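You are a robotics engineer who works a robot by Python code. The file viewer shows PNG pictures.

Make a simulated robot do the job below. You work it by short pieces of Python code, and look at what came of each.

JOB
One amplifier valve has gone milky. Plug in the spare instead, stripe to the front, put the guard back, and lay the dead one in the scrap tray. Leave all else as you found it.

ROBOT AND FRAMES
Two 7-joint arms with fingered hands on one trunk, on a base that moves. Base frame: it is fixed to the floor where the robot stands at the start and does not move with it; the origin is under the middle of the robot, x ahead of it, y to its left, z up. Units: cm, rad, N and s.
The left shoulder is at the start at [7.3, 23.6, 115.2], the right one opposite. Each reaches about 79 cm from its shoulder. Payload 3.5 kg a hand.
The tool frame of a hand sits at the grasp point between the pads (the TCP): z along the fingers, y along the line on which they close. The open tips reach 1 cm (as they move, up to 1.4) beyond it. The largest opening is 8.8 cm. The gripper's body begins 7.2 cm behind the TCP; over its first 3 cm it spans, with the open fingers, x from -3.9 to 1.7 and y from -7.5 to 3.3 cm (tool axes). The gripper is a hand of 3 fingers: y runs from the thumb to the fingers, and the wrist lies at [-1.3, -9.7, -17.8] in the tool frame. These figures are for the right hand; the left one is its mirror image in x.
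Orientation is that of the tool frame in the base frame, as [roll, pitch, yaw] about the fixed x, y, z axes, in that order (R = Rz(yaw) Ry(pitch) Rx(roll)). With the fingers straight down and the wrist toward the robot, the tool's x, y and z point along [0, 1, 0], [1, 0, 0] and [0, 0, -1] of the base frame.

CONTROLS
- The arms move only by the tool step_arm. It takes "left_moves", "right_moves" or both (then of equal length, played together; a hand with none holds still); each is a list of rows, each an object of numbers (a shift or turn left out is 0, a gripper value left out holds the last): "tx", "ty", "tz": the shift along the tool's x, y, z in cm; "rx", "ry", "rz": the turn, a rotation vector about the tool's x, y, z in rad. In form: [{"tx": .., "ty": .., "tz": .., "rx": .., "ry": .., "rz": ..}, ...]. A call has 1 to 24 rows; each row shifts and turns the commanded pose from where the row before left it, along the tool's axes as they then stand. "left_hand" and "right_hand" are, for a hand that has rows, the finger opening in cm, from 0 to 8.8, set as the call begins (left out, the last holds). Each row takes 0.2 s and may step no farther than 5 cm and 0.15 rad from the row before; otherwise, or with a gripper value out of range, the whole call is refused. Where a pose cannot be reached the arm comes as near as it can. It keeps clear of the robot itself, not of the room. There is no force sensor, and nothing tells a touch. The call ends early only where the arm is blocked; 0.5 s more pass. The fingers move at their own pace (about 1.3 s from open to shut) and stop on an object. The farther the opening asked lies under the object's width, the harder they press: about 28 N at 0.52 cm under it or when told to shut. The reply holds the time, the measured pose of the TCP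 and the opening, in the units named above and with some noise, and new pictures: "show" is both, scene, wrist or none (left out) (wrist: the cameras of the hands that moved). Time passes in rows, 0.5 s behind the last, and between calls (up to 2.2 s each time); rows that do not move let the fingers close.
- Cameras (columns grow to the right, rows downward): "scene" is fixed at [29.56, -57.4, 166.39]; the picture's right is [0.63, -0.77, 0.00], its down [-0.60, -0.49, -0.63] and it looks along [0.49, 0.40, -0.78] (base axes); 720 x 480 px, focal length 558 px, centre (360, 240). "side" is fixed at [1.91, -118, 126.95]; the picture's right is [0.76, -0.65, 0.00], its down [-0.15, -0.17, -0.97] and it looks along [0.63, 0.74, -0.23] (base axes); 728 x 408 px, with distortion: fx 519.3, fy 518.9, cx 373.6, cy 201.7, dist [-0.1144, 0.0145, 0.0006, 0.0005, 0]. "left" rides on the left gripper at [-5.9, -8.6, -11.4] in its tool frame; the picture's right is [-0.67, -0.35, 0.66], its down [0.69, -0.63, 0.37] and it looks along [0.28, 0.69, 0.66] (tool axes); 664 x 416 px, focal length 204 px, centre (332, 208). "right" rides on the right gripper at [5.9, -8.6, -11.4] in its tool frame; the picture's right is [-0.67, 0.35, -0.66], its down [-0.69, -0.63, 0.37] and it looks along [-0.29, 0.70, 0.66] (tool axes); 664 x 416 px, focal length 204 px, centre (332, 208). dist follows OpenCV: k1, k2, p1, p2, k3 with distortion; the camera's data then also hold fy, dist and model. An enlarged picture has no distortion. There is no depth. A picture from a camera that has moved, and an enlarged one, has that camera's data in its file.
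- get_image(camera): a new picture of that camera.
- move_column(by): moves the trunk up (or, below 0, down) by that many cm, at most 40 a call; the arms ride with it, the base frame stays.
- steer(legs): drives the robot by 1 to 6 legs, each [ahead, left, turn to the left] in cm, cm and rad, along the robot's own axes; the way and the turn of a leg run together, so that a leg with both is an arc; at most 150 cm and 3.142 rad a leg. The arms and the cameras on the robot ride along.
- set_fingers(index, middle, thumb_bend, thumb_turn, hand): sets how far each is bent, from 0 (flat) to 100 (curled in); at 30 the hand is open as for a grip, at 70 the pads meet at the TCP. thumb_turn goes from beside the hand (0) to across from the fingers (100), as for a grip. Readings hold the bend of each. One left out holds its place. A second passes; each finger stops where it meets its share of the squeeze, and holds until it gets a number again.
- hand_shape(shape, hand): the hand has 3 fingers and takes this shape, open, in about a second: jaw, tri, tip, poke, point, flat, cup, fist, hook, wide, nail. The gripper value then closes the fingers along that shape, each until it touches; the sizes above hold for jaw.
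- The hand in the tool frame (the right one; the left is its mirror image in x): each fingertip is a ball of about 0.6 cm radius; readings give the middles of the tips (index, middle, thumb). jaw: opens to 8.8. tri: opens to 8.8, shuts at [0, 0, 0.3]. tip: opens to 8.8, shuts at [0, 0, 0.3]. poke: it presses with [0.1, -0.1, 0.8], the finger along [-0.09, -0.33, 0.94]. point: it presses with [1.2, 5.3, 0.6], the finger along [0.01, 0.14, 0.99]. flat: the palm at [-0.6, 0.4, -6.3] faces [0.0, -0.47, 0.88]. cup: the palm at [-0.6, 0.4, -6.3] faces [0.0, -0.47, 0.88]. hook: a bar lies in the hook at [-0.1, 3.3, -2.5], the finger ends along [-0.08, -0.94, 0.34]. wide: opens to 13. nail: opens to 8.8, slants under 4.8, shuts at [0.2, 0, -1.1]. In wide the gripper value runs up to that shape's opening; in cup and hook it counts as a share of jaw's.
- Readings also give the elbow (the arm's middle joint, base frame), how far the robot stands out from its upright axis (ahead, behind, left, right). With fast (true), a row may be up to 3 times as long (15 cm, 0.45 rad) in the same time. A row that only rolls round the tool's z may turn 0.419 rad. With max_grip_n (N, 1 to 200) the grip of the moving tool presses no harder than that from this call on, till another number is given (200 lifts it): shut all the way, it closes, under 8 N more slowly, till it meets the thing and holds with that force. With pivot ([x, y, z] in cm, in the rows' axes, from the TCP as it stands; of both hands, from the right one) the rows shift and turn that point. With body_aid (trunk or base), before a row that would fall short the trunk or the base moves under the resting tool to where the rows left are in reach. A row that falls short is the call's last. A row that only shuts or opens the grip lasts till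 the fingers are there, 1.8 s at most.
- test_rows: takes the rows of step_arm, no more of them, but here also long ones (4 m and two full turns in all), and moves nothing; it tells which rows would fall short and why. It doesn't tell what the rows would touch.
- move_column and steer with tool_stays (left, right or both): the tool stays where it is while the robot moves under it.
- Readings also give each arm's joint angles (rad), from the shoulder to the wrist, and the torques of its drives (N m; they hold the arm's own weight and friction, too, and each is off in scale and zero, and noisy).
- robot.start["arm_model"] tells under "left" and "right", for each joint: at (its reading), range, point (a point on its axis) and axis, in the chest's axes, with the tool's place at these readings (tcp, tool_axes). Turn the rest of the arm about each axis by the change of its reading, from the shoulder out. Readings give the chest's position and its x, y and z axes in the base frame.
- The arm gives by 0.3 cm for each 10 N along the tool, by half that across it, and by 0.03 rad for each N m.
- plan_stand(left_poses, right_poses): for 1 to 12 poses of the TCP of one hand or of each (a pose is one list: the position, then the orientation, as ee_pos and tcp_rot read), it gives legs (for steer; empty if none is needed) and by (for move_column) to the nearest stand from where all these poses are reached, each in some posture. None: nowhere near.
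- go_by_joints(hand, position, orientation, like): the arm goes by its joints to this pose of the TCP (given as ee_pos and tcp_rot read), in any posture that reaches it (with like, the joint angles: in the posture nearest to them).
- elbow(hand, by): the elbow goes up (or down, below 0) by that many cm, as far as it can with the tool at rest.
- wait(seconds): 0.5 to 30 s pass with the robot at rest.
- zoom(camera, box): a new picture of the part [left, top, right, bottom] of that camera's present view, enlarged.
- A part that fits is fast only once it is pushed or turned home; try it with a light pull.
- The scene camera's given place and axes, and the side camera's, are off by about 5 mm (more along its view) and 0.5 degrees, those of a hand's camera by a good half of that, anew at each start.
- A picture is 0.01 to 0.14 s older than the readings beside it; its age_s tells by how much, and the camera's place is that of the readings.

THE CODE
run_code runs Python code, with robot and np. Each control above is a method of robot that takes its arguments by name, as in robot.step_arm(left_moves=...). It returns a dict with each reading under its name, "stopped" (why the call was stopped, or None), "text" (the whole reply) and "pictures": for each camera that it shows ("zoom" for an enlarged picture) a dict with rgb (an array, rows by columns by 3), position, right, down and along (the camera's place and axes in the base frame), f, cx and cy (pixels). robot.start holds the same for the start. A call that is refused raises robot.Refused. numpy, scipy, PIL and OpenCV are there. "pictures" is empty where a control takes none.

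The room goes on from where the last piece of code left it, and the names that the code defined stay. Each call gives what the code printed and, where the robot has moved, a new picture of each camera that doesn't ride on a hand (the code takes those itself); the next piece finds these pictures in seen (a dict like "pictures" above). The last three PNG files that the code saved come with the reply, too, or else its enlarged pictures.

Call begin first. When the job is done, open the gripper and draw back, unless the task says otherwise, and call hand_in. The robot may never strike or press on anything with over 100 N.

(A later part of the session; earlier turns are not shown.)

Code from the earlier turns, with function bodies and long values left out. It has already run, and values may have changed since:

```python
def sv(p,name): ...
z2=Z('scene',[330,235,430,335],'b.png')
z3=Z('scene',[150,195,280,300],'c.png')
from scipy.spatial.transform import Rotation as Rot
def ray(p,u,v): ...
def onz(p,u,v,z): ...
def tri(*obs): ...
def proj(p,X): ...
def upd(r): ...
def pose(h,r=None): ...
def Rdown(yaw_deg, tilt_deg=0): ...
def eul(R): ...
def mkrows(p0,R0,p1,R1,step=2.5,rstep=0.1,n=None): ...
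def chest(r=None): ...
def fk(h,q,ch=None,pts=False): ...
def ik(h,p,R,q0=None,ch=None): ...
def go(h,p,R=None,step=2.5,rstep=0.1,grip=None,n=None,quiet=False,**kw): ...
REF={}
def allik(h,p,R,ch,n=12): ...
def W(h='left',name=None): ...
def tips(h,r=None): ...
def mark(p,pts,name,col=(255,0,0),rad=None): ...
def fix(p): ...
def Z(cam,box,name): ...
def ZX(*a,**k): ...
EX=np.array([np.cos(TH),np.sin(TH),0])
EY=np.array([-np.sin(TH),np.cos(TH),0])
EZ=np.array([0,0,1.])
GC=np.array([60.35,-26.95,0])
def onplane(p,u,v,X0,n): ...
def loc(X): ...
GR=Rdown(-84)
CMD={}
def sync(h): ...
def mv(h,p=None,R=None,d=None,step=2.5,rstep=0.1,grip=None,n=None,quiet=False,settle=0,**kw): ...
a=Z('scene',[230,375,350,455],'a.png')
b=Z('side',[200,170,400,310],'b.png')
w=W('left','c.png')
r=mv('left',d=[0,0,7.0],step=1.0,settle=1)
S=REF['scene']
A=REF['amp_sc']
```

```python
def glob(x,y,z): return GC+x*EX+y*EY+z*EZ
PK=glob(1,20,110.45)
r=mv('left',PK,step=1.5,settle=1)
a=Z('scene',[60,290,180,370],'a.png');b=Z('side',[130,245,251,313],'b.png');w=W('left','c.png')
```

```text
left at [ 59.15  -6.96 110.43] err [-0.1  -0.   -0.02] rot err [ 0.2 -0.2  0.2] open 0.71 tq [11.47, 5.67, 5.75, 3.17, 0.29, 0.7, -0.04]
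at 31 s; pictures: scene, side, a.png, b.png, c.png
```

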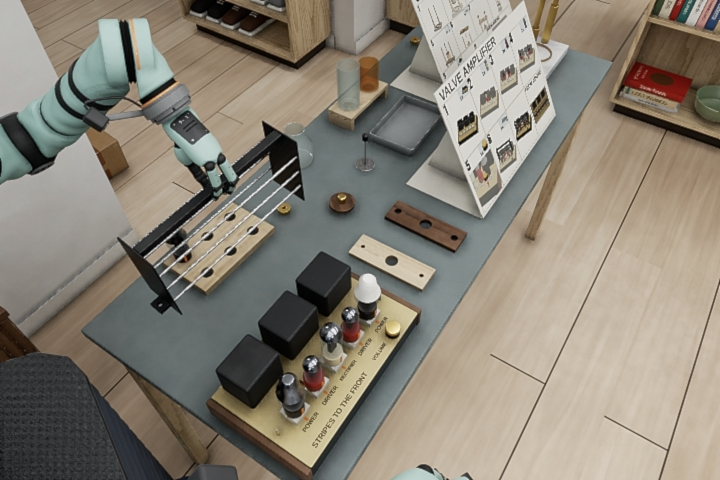

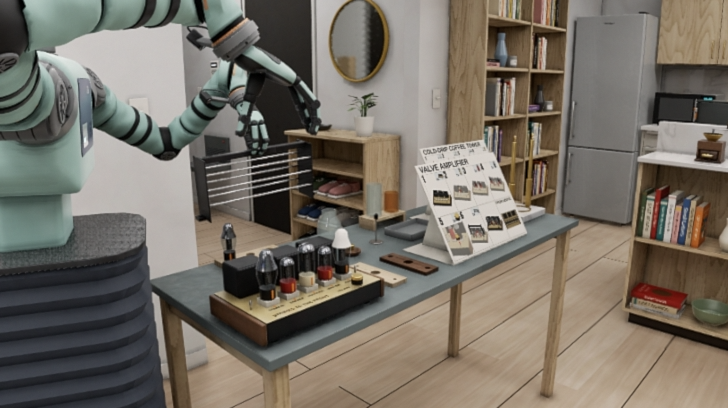

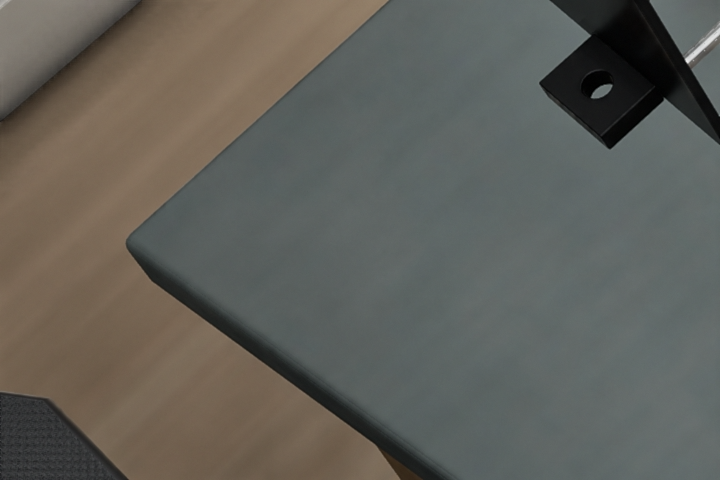

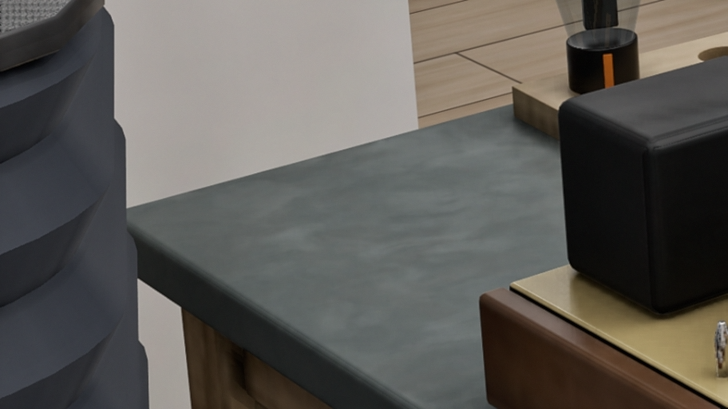

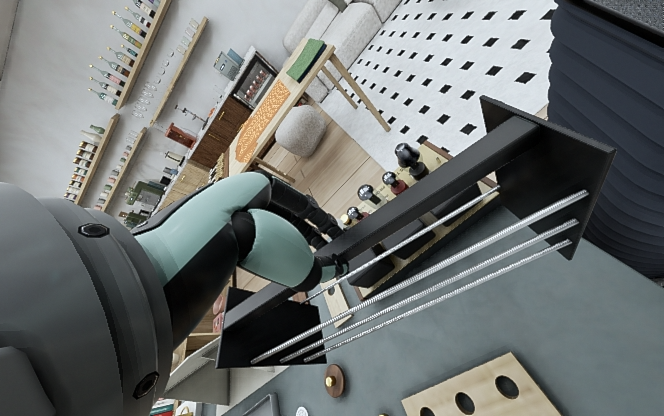

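```python
print(r['left_fingertips'],r['left_bend'])
Sn=fix(seen['scene']);Dn=seen['side']
print('near bottom front',loc(tri((Sn,182,315),(Dn,211,223))[0]),'far bottom front',loc(tri((Sn,305,199),(Dn,311,197))[0]))
print('near top front/back',loc(tri((w,481,96),(Sn,157,268))[0]),loc(tri((w,616,150),(Sn,117,238))[0]))
print('far top back',loc(tri((w,216,367),(Sn,263,121))[0]))
print('rack corner z', onplane(b,513,87,[56.33,14.61,0],[1,0,0]),onplane(b,513,118,[56.33,14.61,0],[1,0,0]))
print('table corner',tri((a,128,242),(REF['side'],148.5,282.5)))
print('rack corner w',tri((w,509,352),(S,207,290)))
c2=ZX('left',CMD['left'][0],60,'c.png');b2=ZX('side',CMD['left'][0]-[0,0,5],80,'b.png');a2=ZX('scene',CMD['left'][0]-[0,0,5],130,'a.png')
```

```text
[[-0.44, 0.98, 0.31], [1.24, 1.07, 0.31], [0.22, -1.21, 0.22]] [67.0, 65.0, 65.0, 100.0]
near bottom front [-11.98  18.37  95.96] far bottom front [15.17 15.96 97.92]
near top front/back [-12.69  17.6  109.06] [-12.08  25.14 109.53]
far top back [ 14.76  21.88 112.35]
rack corner z [56.33       14.57797738 78.32056475] [56.33       14.8621024  76.64447165]
table corner (array([37.72, 15.12, 75.95]), [0.04, 0.04])
rack corner w (array([57.83,  3.14, 77.27]), [0.03, 0.03])
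at 31 s; pictures: c.png, b.png, a.png
```

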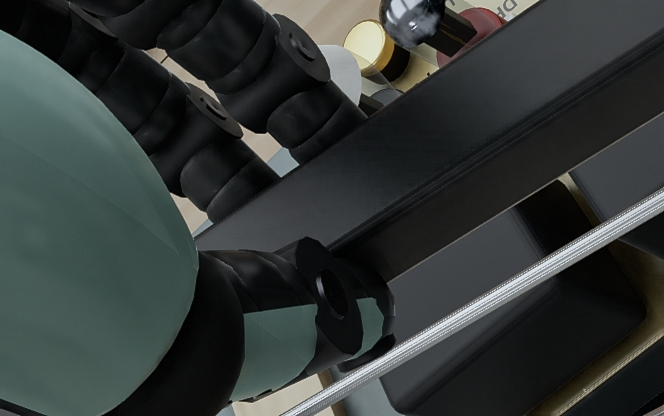

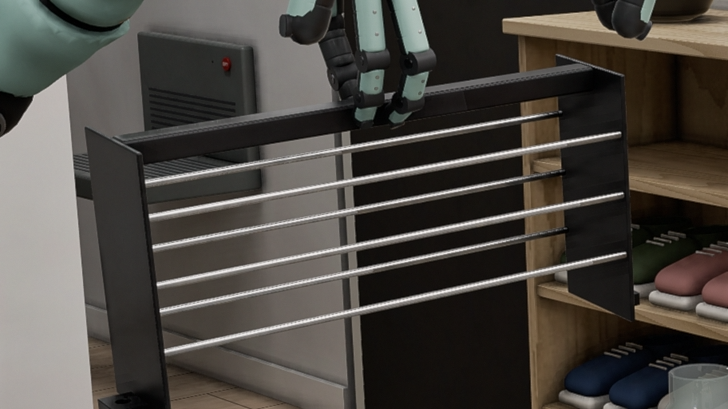

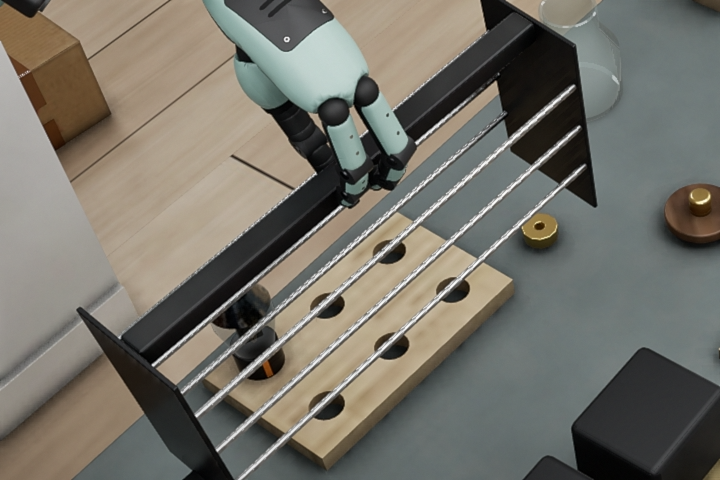

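```python
def rot(axis,deg): return Rot.from_rotvec(np.array(axis,float)*np.radians(deg)).as_matrix()
RP=rot(EY,4.2)@rot(EZ,5.3)@GR
r=mv('left',glob(1,20,106),RP,step=0.6,settle=1)
r=mv('left',glob(1,20,92.0),RP,step=1.2,settle=1);print(r['left_fingertips'],r['left_elbow'])
b2=ZX('side',glob(1,20,85),90,'b.png');a2=ZX('scene',glob(1,20,83),140,'a.png');w=W('left','c.png')
```

```text
left at [ 59.11  -7.   105.79] err [-0.14 -0.04 -0.21] rot err [-0.1 -0.5  0.2] open 0.86 tq [11.39, 5.04, 4.99, 3.95, 0.29, 0.75, 0.05]
left at [59.27 -7.18 92.  ] err [ 0.02 -0.22  0.  ] rot err [-0.1 -0.5  0.1] open 0.82 tq [9.32, 2.87, 4.05, 6.42, 0.46, 0.64, 0.05]
[[-0.65, 1.05, 0.27], [0.73, 1.03, 0.28], [-0.19, -1.24, 0.16]] [37.94, 19.2, 99.8]
at 37 s; pictures: scene, side, b.png, a.png, c.png
```

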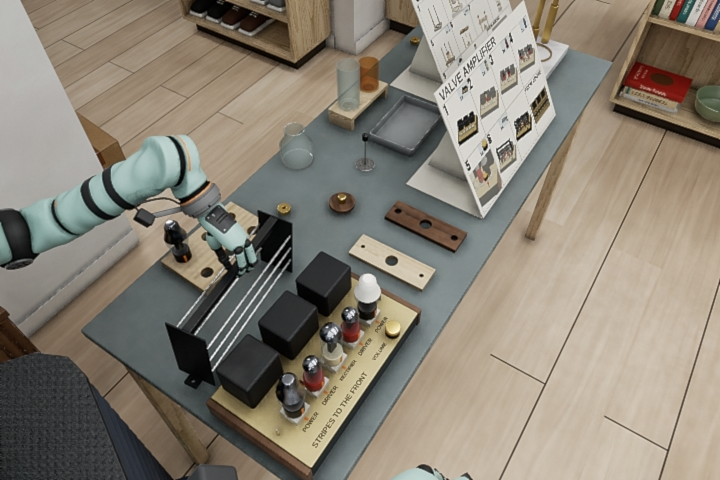

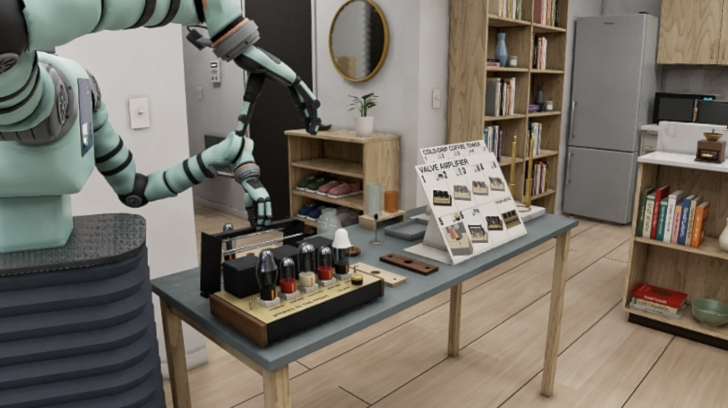

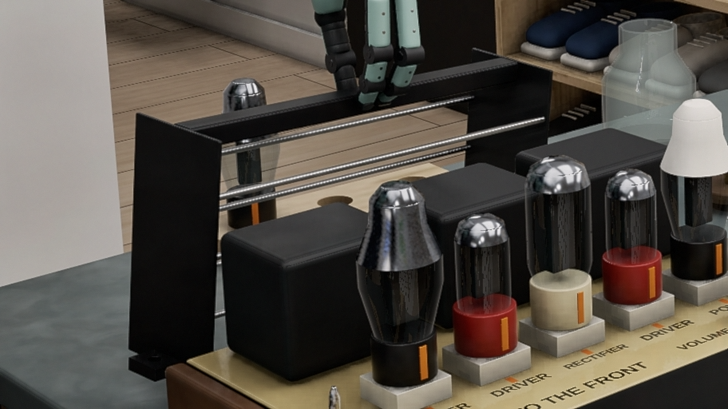

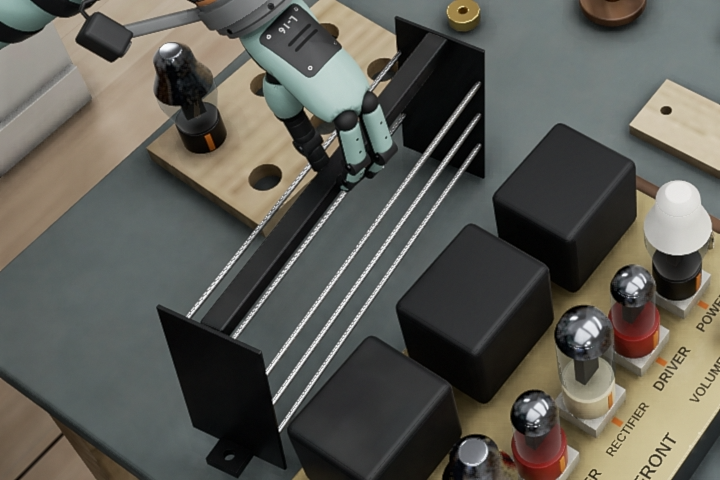

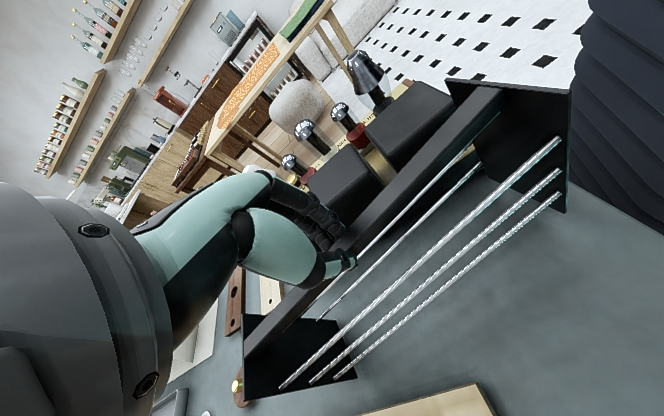

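```python
print('near top back',loc(tri((a2,158,306),(b2,136,114),(w,571,90))[0]))
print('near top front',loc(tri((a2,261,351),(b2,220,141),(w,446,79))[0]))
print('far top back',loc(tri((a2,396,17),(b2,473,49),(w,245,401))[0]))
print('far top front',loc(tri((a2,484,50),(b2,551,71),(w,244,314))[0]))
print('near bottom front',loc(onplane(a2,285,467,glob(-13,0,0),EX)))
for i in range(3):
    r=upd(robot.wait(seconds=0.6));print(r['left_fingertips'],r['left_opening'])
    ZX('scene',glob(1,20,83),140,f'{"abc"[i]}.png')
```

```text
near top back [-13.25  21.19  93.37]
near top front [-11.99  14.33  92.96]
far top back [13.44 25.68 91.31]
far top front [14.65 18.84 90.77]
near bottom front [-13.    15.62  77.39]
[[-0.65, 1.05, 0.27], [0.73, 1.03, 0.28], [-0.19, -1.24, 0.16]] 0.82
[[-0.65, 1.05, 0.27], [0.95, 1.12, 0.38], [-0.03, -1.11, 0.23]] 0.88
[[-0.65, 1.05, 0.27], [0.96, 1.2, 0.22], [0.03, -1.08, 0.2]] 0.89
at 38 s; pictures: scene, side, a.png, b.png, c.png
```

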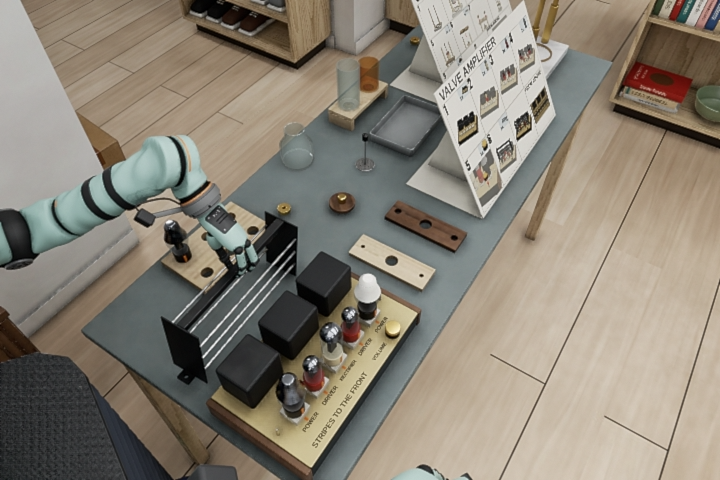

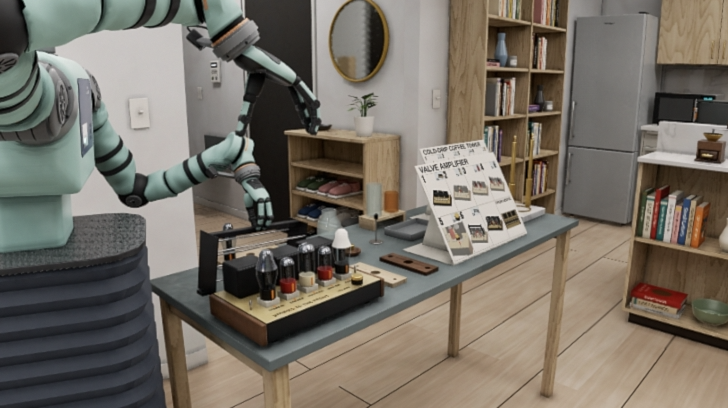

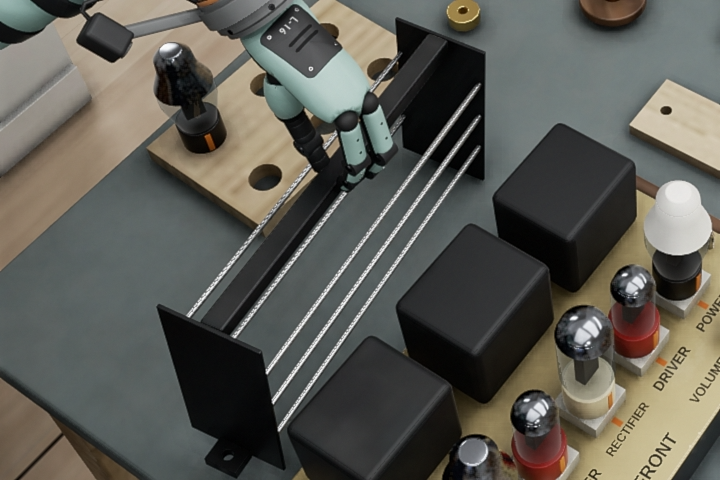

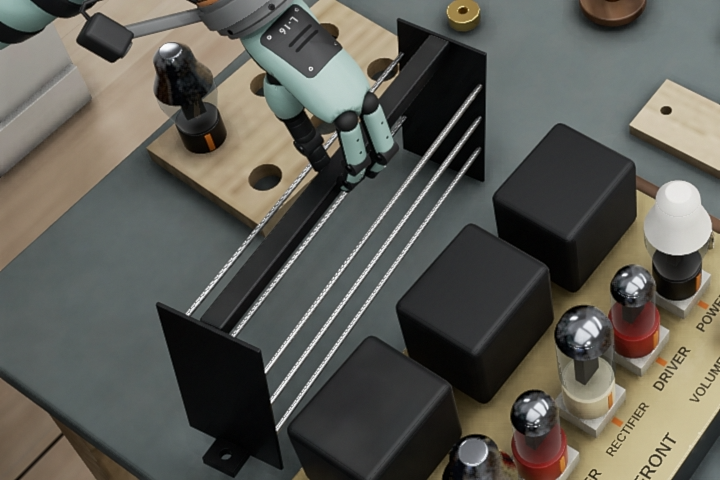

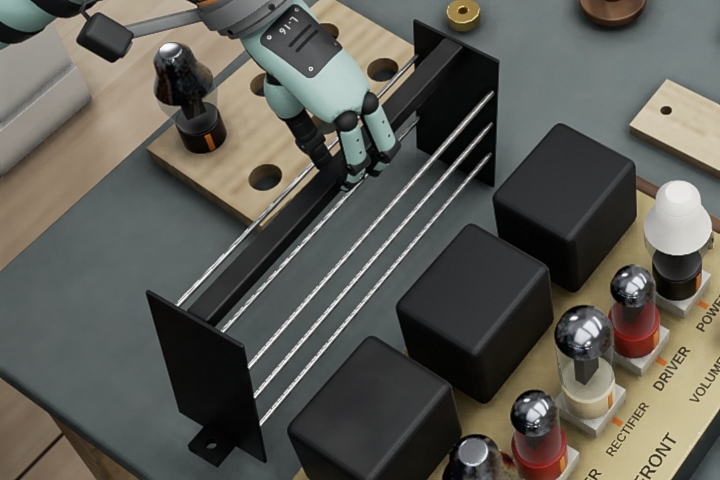

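```python
r=mv('left',glob(1,20.3,91.6),GR,step=0.3,rstep=0.03)
r=mv('left',glob(1,20.3,90.4),GR,step=0.3);print(r['left_fingertips'])
b2=ZX('side',glob(1,20,85),90,'b.png');a2=ZX('scene',glob(1,20,83),140,'a.png');w=W('left','c.png')
```

```text
left at [59.19 -6.84 91.49] err [-0.03 -0.18 -0.11] rot err [ 0.2 -0.3 -0. ] open 0.84 tq [10.18, 3.52, 3.52, 5.98, 0.45, 0.78, 0.1]
left at [59.19 -6.77 90.44] err [-0.03 -0.11  0.04] rot err [ 0.2 -0.3  0.1] open 0.81 tq [7.76, 3.22, 2.51, 4.48, 0.39, 0.41, 0.09]
[[-0.03, 1.1, 0.36], [0.95, 0.92, 0.27], [-0.3, -1.05, 0.2]]
at 41 s; pictures: scene, side, b.png, a.png, c.png
```

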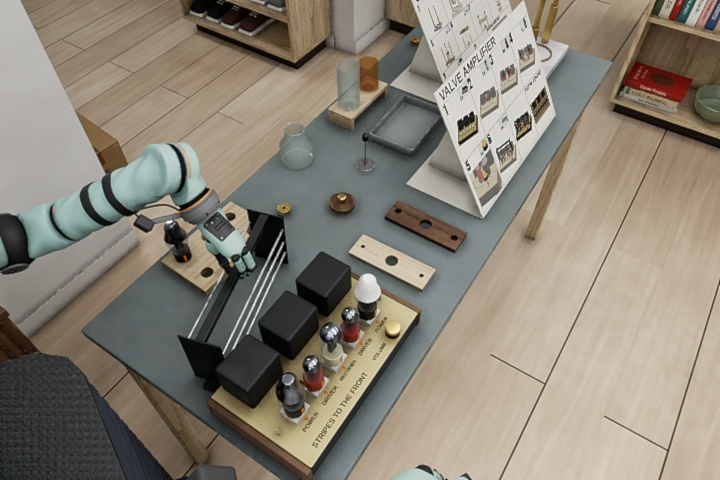

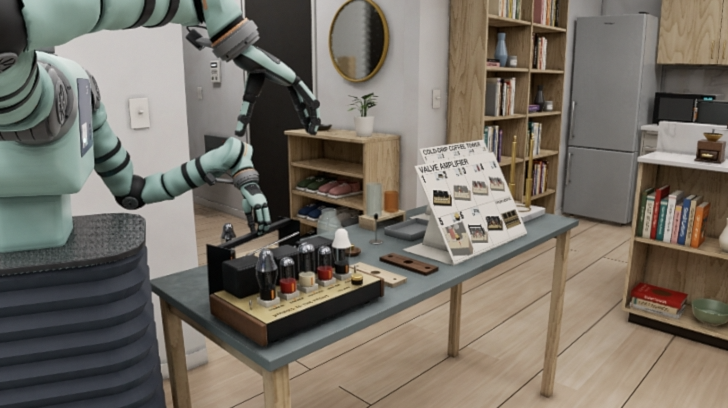

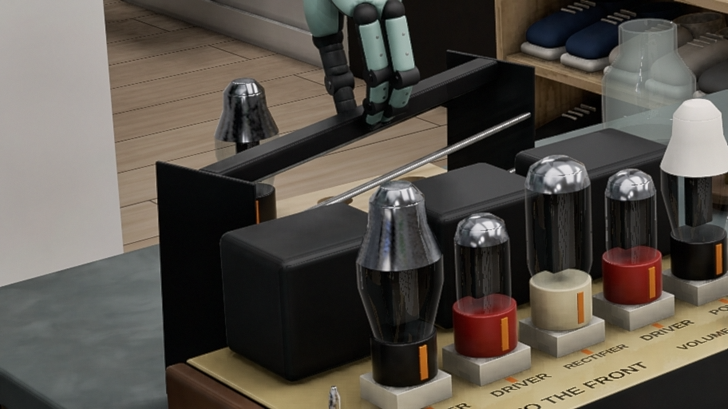

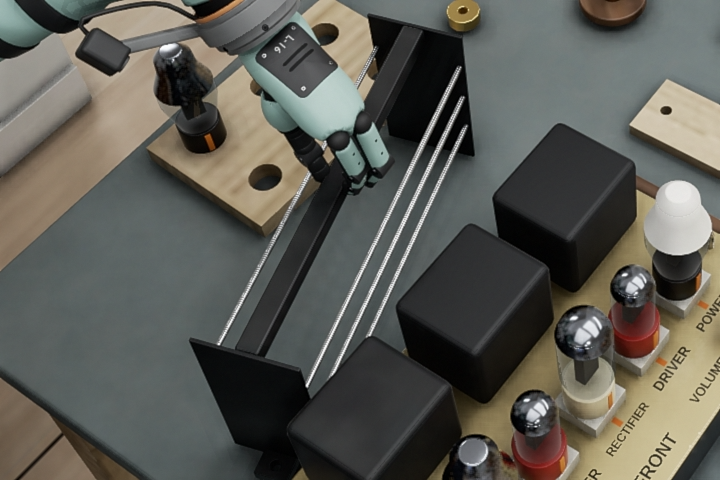

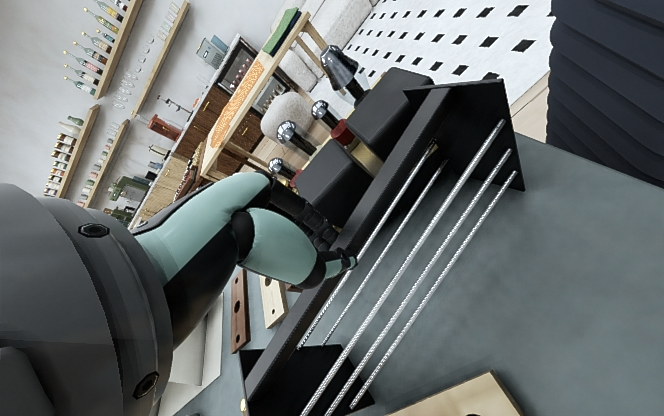

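```python
print('near top back',loc(tri((a2,191,339),(b2,156,161),(w,504,79))[0]))
print('near top front',loc(tri((a2,300,371),(b2,255,183),(w,402,89))[0]))
print('far top back',loc(tri((a2,368,14),(b2,447,51))[0]))
print('far top front',loc(tri((a2,462,35),(b2,533,67),(w,240,350))[0]))
print('near bottom back',loc(tri((a2,236,443),(w,524,191))[0]))
print('far bottom front',loc(tri((a2,474,155),(w,355,365))[0]))
ZX('scene',glob(-12,14,80),60,'a.png');ZX('scene',glob(13,26,80),60,'b.png');ZX('left',glob(-12,14,80),70,'c.png')
```

```text
near top back [-13.05  19.66  90.78]
near top front [-10.88  12.86  90.54]
far top back [12.51 27.36 91.16]
far top front [14.92 21.05 90.57]
near bottom back [-13.16  20.14  76.09]
far bottom front [16.82 23.75 72.16]
at 41 s; pictures: a.png, b.png, c.png
```

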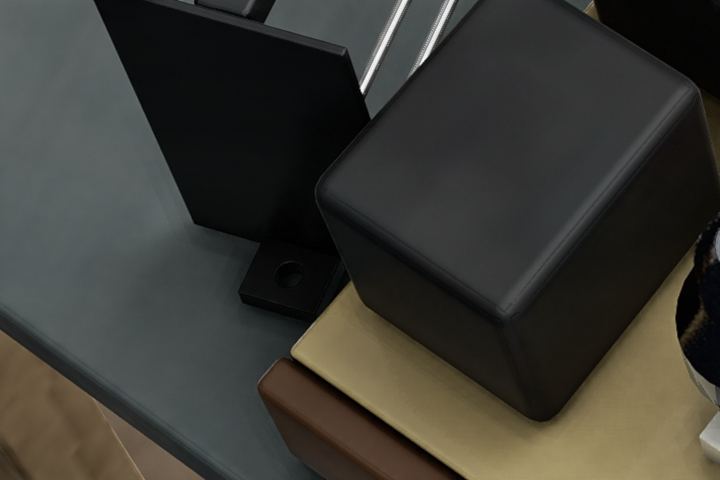

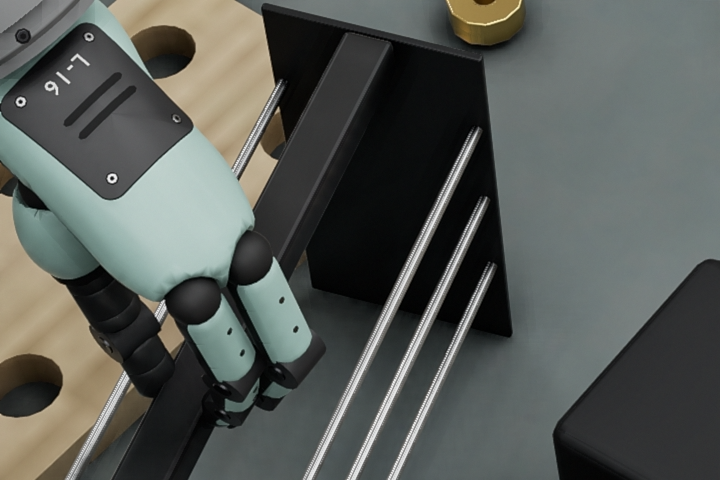

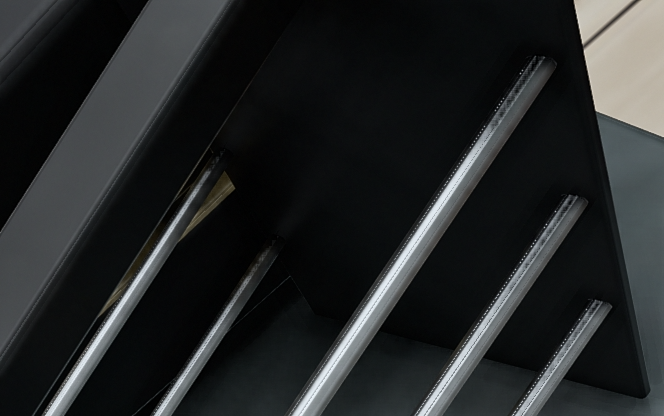

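```python
r=mv('left',d=[0,0,-0.35],step=0.15)
r=mv('left',grip=0,max_grip_n=6,settle=2);print(r['left_fingertips'])
r=mv('left',grip=4.0,settle=3);print(r['left_fingertips'])
b2=ZX('side',glob(1,20,85),90,'b.png');a2=ZX('scene',glob(1,20,83),140,'a.png');w=W('left','c.png')
```

```text
left at [59.24 -6.8  90.48] err [ 0.02 -0.14  0.43] rot err [ 0.  -0.3  0.1] open 0.82 tq [4.9, 3.14, 1.19, 2.1, -0.42, 0.02, -0.11]
left at [59.26 -6.73 90.26] err [ 0.04 -0.07  0.21] rot err [ 0.1 -0.3  0.2] open 1.04 tq [7.16, 3.79, 1.86, 3.43, -0.17, 0.06, -0.12]
[[-0.36, 1.26, 0.33], [0.88, 0.96, 0.31], [0.0, -1.21, 0.27]]
left at [59.17 -6.85 89.91] err [-0.05 -0.19 -0.14] rot err [ 0.2 -0.3  0.1] open 3.72 tq [7.76, 3.59, 3.14, 4.58, 0.16, 0.39, -0.02]
[[-0.53, 2.64, 0.37], [0.89, 2.5, 0.42], [0.02, -2.63, 0.31]]
at 45 s; pictures: scene, side, b.png, a.png, c.png
```

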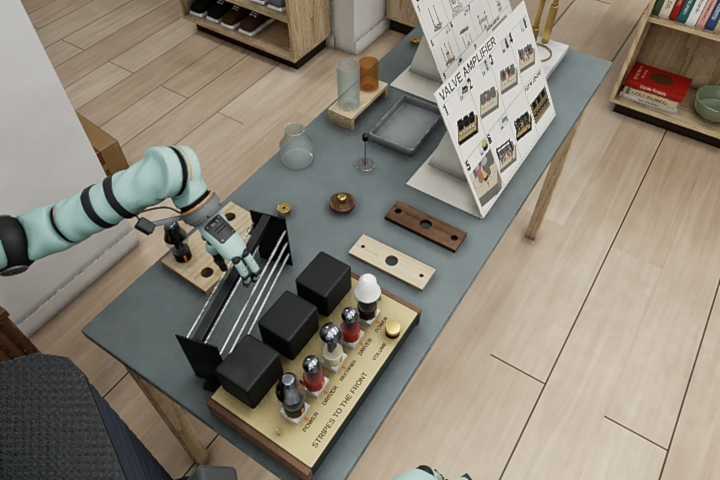

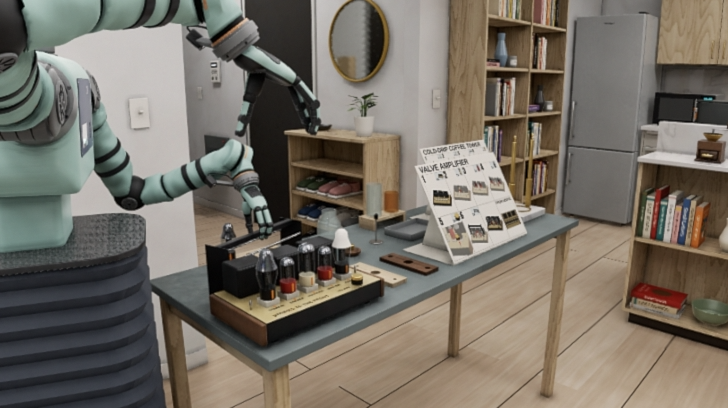

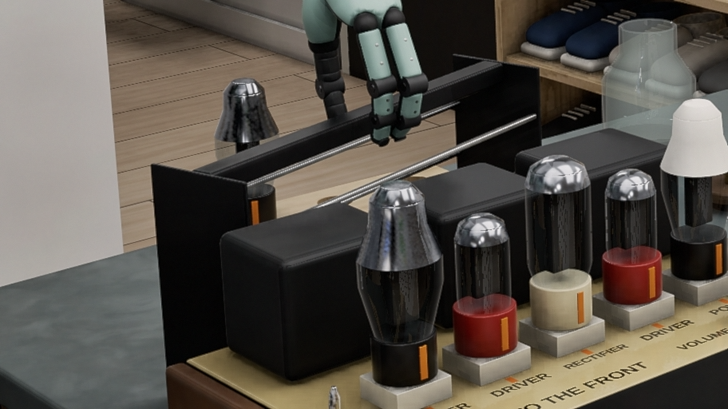

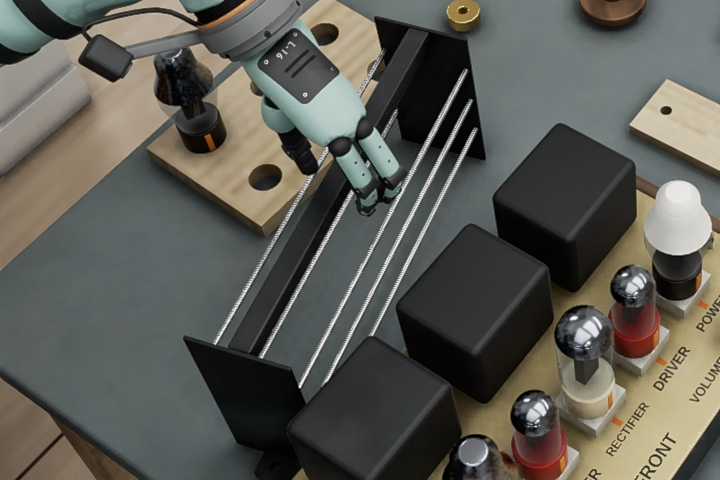

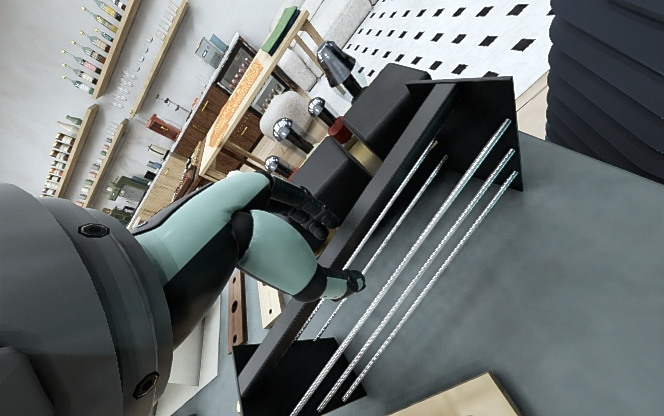

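```python
r=mv('left',d=[0,0,6],step=1.2)
r=mv('left',glob(5,12,104),step=2,grip=7)
VD=glob(10.6,0,88)
REF['dead_sc']=ZX('scene',VD,60,'a.png');REF['dead_sd']=ZX('side',VD,60.6,'b.png')
w=W('left','c.png')
```

```text
left at [59.23 -6.76 95.89] err [ 0.01 -0.1  -0.16] rot err [ 0.2 -0.3  0.1] open 3.72 tq [8.3, 4.8, 3.61, 4.59, 0.16, 0.4, -0.04]
left at [ 64.14 -14.62 103.99] err [ 0.07 -0.13 -0.01] rot err [ 0.  -0.3  0.2] open 7.28 tq [11.6, 3.16, 4.24, 3.97, 0.02, 0.43, -0.01]
at 48 s; pictures: scene, side, a.png, b.png, c.png
```

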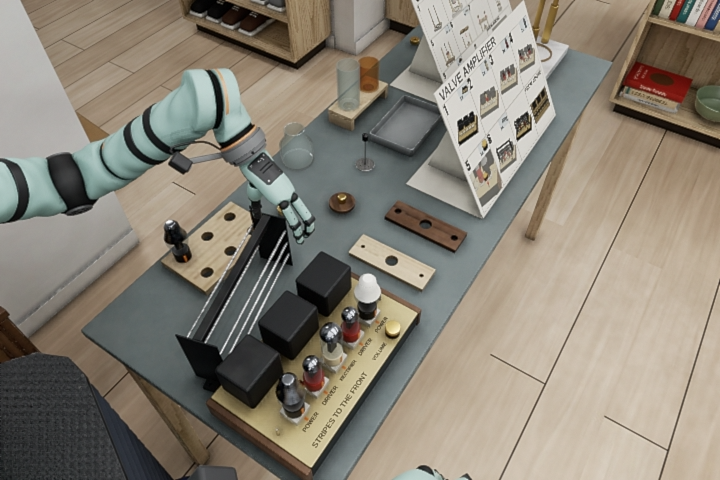

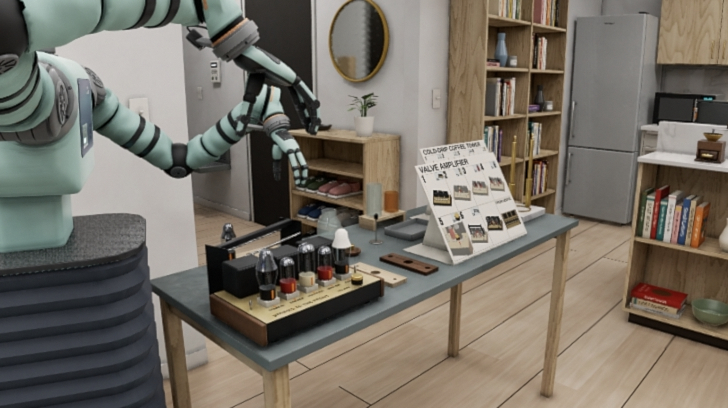

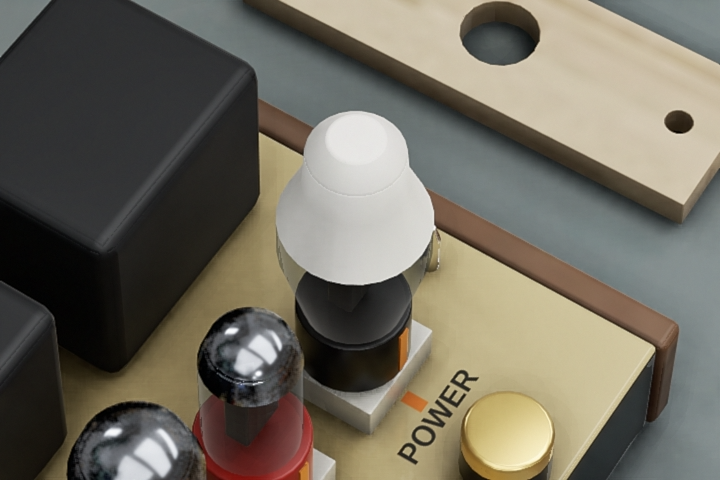

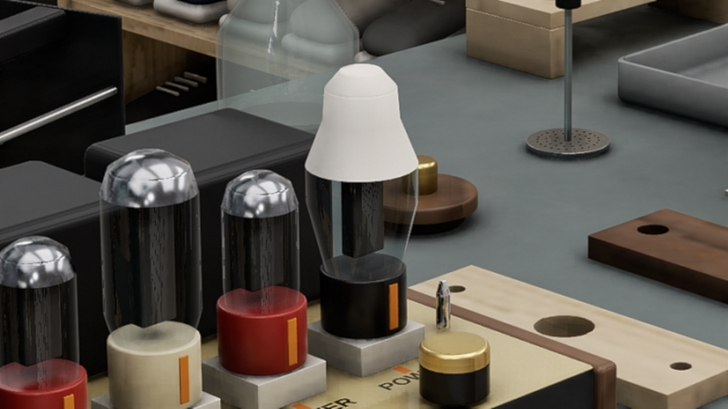

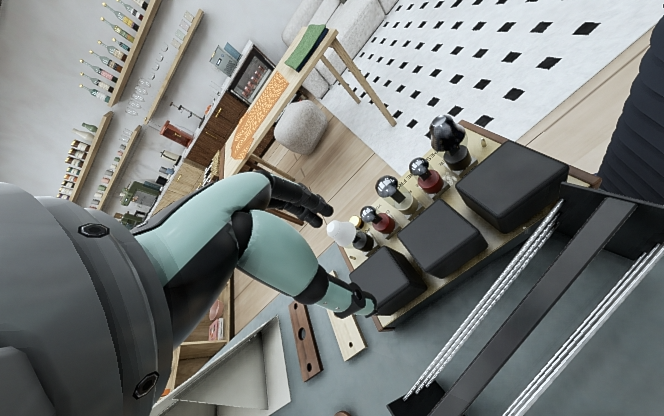

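```python
a=REF['dead_sc'];b=REF['dead_sd']
wz=ZX('left',VD,56,'c.png')
top,e=tri((a,355,139),(b,361,70));print('top',top,loc(top),e)
bt,e=tri((a,354,303),(b,363,268));print('base top',bt,loc(bt),e)
n=np.array(b['along'])*[1,1,0];n/=np.linalg.norm(n)
for nm,l,rr in [('top',(341,70),(381,70)),('dome',(325,90),(397,90)),('neck',(322,121),(401,121)),('max',(305,167),(419,167)),('basetop',(320,268),(407,268)),('basebot',(321,325),(407,325))]:
    L=onplane(b,*l,top,n);Rr=onplane(b,*rr,top,n);print(nm,'z',round((L[2]+Rr[2])/2,2),'dia',round(np.linalg.norm(L-Rr),2),loc((L+Rr)/2))
print('stripe',loc(tri((a,404,331),(b,393,285))[0]),loc(tri((a,403,369),(b,394,328))[0]))
print('socket corner',loc(tri((a,371,417),(b,361,349))[0]),loc(tri((a,432,329),(b,424,326))[0]))
print('transf front top',loc(tri((a,102,251),(b,135,168))[0]),loc(onz(a,255,70,88.8)))
print('far pin tip',loc(onplane(b,443,282,glob(0,0,0),EY)))
print('driver top',loc(tri((a,249,340),(b,259,176))[0]))
```

```text
top [ 70.56 -25.97  93.46] [ 1.026e+01 -9.000e-02  9.346e+01] [0.09, 0.09]
base top [ 70.51 -26.04  85.45] [10.2  -0.16 85.45] [0.06, 0.06]
top z 93.49 dia 1.54 [10.32 -0.16 93.49]
dome z 92.69 dia 2.78 [10.31 -0.15 92.69]
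neck z 91.44 dia 3.05 [10.32 -0.15 91.44]
max z 89.58 dia 4.42 [10.31 -0.15 89.58]
basetop z 85.44 dia 3.4 [10.31 -0.15 85.44]
basebot z 83.07 dia 3.38 [10.3  -0.14 83.07]
stripe [10.36 -1.72 85.11] [10.2  -1.86 83.41]
socket corner [ 8.54 -1.8  83.01] [12.02 -1.7  82.95]
transf front top [ 4.72  5.48 89.79] [13.4   5.38 88.8 ]
far pin tip [14.79  0.   83.63]
driver top [ 5.03 -0.11 90.45]
at 48 s; pictures: c.png
```

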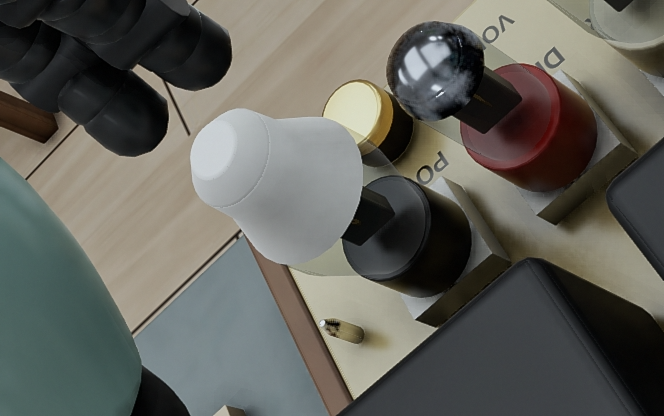

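```python
print('wrist top',loc(onz(wz,213,150,93.48)),loc(tri((wz,213,150),(b,361,70),(a,355,139))[0]))
VP=glob(10.15,-0.1,89.0)
r=mv('left',glob(10.15,-0.1,102),step=2,grip=5.8)
r=mv('left',glob(10.15,-0.1,95.5),step=1.2,settle=1);print(r['left_fingertips'],r['left_joint angles'],r['left_elbow'])
a=ZX('scene',glob(10.3,0,92),60,'a.png');b=ZX('side',glob(10.3,0,92),60.6,'b.png');wz=ZX('left',glob(10.3,0,92),80,'c.png')
mark(wz,[glob(10.3,-0.1,93.48)],'c.png')
```

```text
wrist top [1.042e+01 6.000e-02 9.348e+01] [ 1.038e+01 -1.000e-02  9.340e+01]
left at [ 70.4  -26.02 101.88] err [-0.05 -0.03 -0.12] rot err [ 0.1 -0.3  0. ] open 5.88 tq [14.69, 2.75, 3.1, 4.85, 0.08, 0.44, 0.04]
left at [ 70.52 -26.2   95.55] err [ 0.07 -0.21  0.05] rot err [ 0.1 -0.5  0.1] open 5.88 tq [15.38, 2.56, 2.84, 5.17, 0.15, 0.33, -0.05]
[[-0.54, 3.49, 0.37], [0.91, 3.47, 0.34], [0.03, -3.61, 0.29]] [0.967, 0.208, -0.363, 1.045, 1.386, -1.543, -0.237] [49.26, 2.61, 109.06]
at 52 s; pictures: scene, side, a.png, b.png, c.png
```

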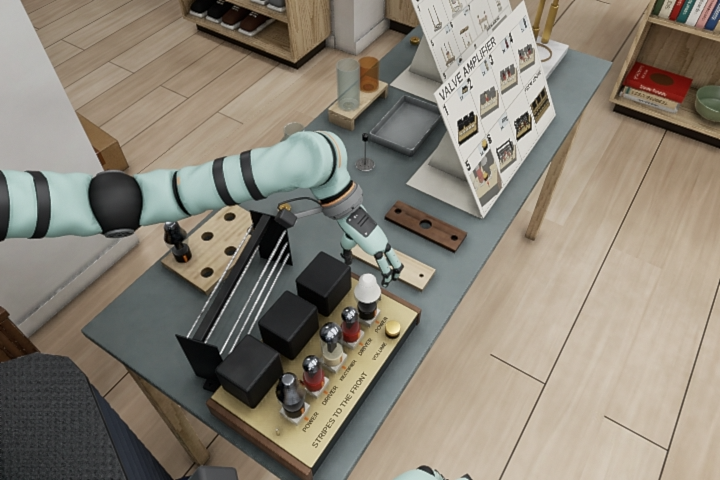

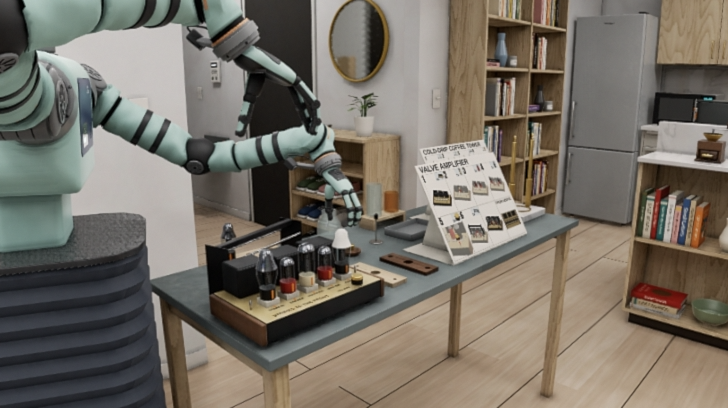

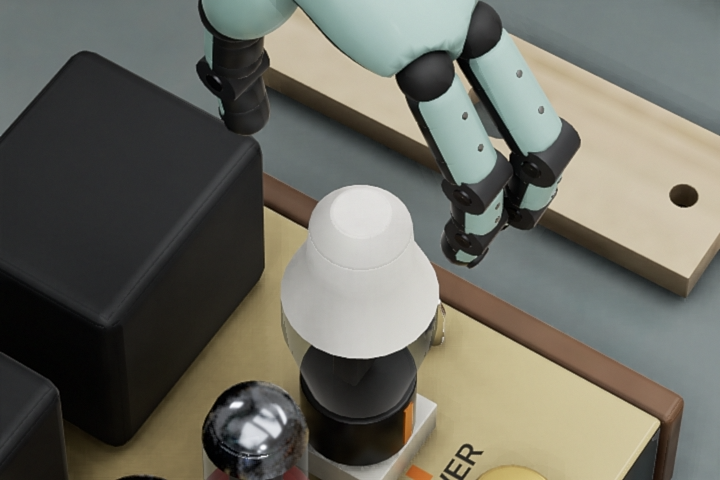

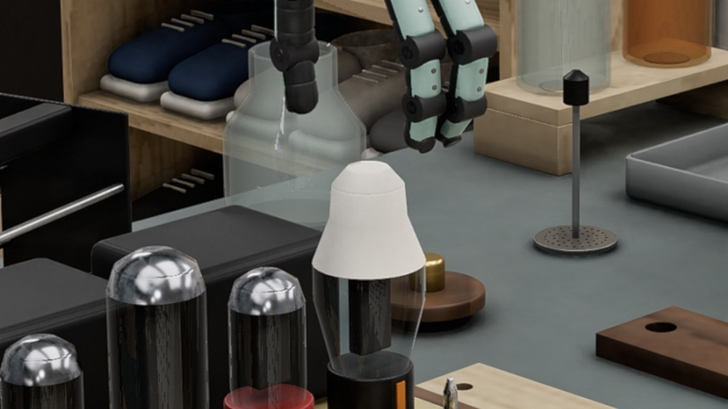

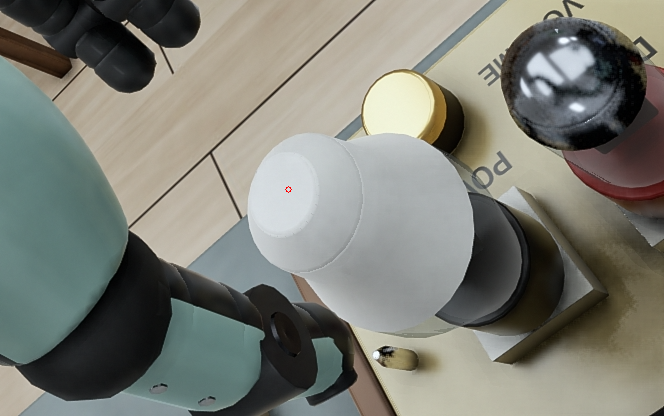

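```python
VP=glob(10.15,0.05,89.0)
r=mv('left',VP,step=0.8,settle=1);print(loc(pose('left')[0]))
a=ZX('scene',glob(10.3,0,90),60,'a.png');b=ZX('side',glob(10.3,0,90),60.6,'b.png');wz=ZX('left',glob(10.3,0,89),110,'c.png')
```

```text
left at [ 70.61 -25.94  88.95] err [ 0.17 -0.1  -0.05] rot err [ 0.1 -0.5  0.1] open 5.88 tq [13.8, 2.27, 2.56, 5.56, 0.13, 0.33, 0.05]
[ 1.031e+01 -7.000e-02  8.895e+01]
at 55 s; pictures: scene, side, a.png, b.png, c.png
```

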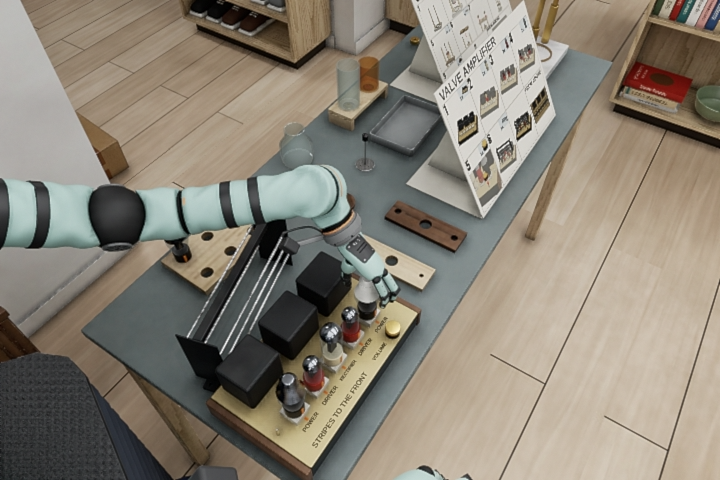

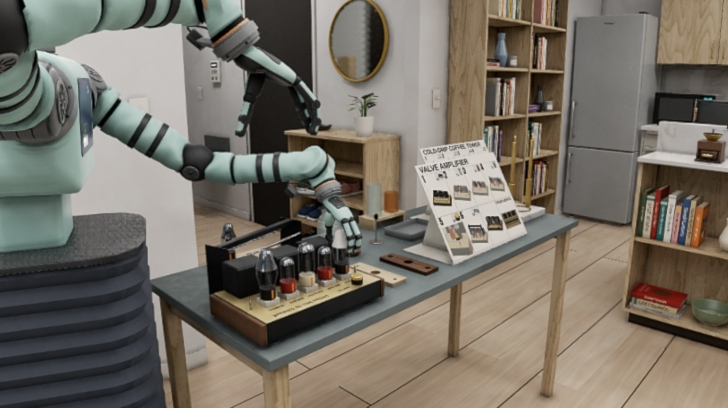

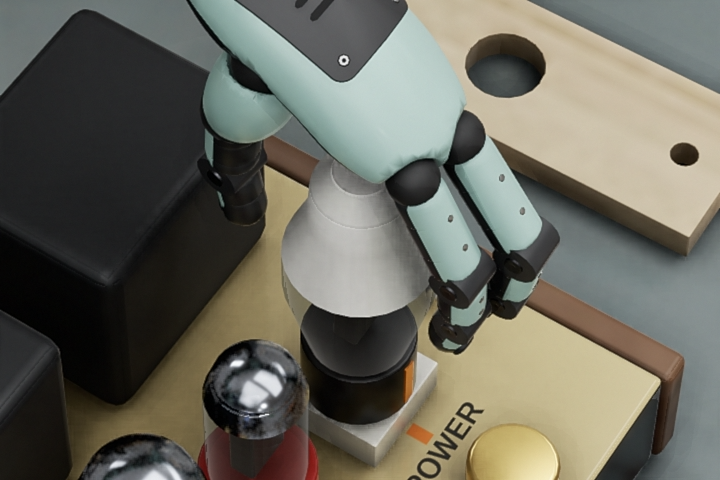

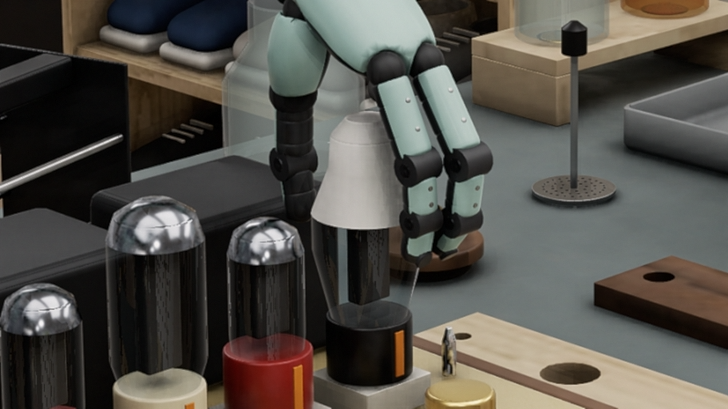

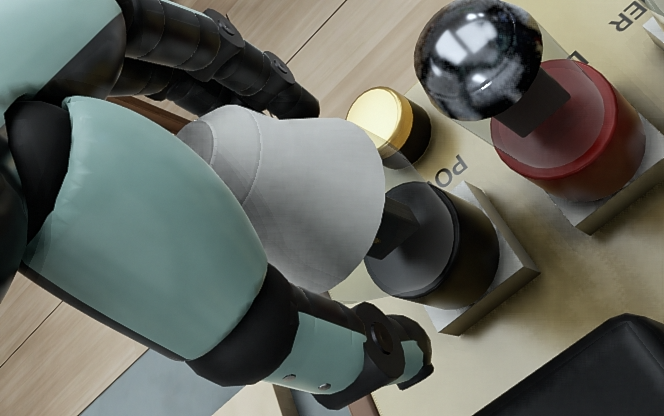

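```python
r=mv('left',d=-0.1*EX)
r=mv('left',grip=0,max_grip_n=5,settle=3);print(r['left_fingertips'],r['left_bend'])
r=mv('left',grip=0,max_grip_n=14,settle=3);print(r['left_fingertips'],r['left_bend'],loc(pose('left')[0]))
WB=[250,160,450,300]
def WZ(name='c.png',box=WB): 
    z=robot.zoom(camera='left',box=box)['pictures']['zoom'];sv(z,name);return z
a=ZX('scene',glob(10.3,0,88),60,'a.png');b=ZX('side',glob(10.3,0,88),60.6,'b.png');wz=WZ()
DEAD_GRIP=dict(a=a,b=b,w=wz,pose=pose('left'),cmd=CMD['left'],tips=r['left_fingertips'],q=r['left_joint angles'])
```

```text
left at [ 70.59 -25.93  88.97] err [ 0.25 -0.08 -0.03] rot err [ 0.1 -0.5  0.1] open 5.88 tq [14.29, 2.4, 2.38, 4.96, 0.18, 0.36, -0.07]
left at [ 70.56 -26.03  89.13] err [ 0.22 -0.18  0.13] rot err [ 0.1 -0.5  0.1] open 3.89 tq [14.03, 1.97, 2.65, 5.23, 0.15, 0.31, 0.05]
[[-0.43, 2.62, 0.35], [0.92, 2.61, 0.36], [-0.01, -2.58, 0.33]] [51.0, 52.0, 54.0, 100.0]
left at [ 70.57 -26.02  89.11] err [ 0.23 -0.17  0.11] rot err [ 0.1 -0.5  0.1] open 3.74 tq [14.48, 1.96, 2.72, 5.88, 0.1, 0.33, 0.05]
[[-0.62, 2.45, 0.3], [0.86, 2.53, 0.34], [-0.01, -2.41, 0.28]] [53.0, 52.0, 54.0, 100.0] [10.26 -0.14 89.11]
at 58 s; pictures: scene, side, a.png, b.png, c.png
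```

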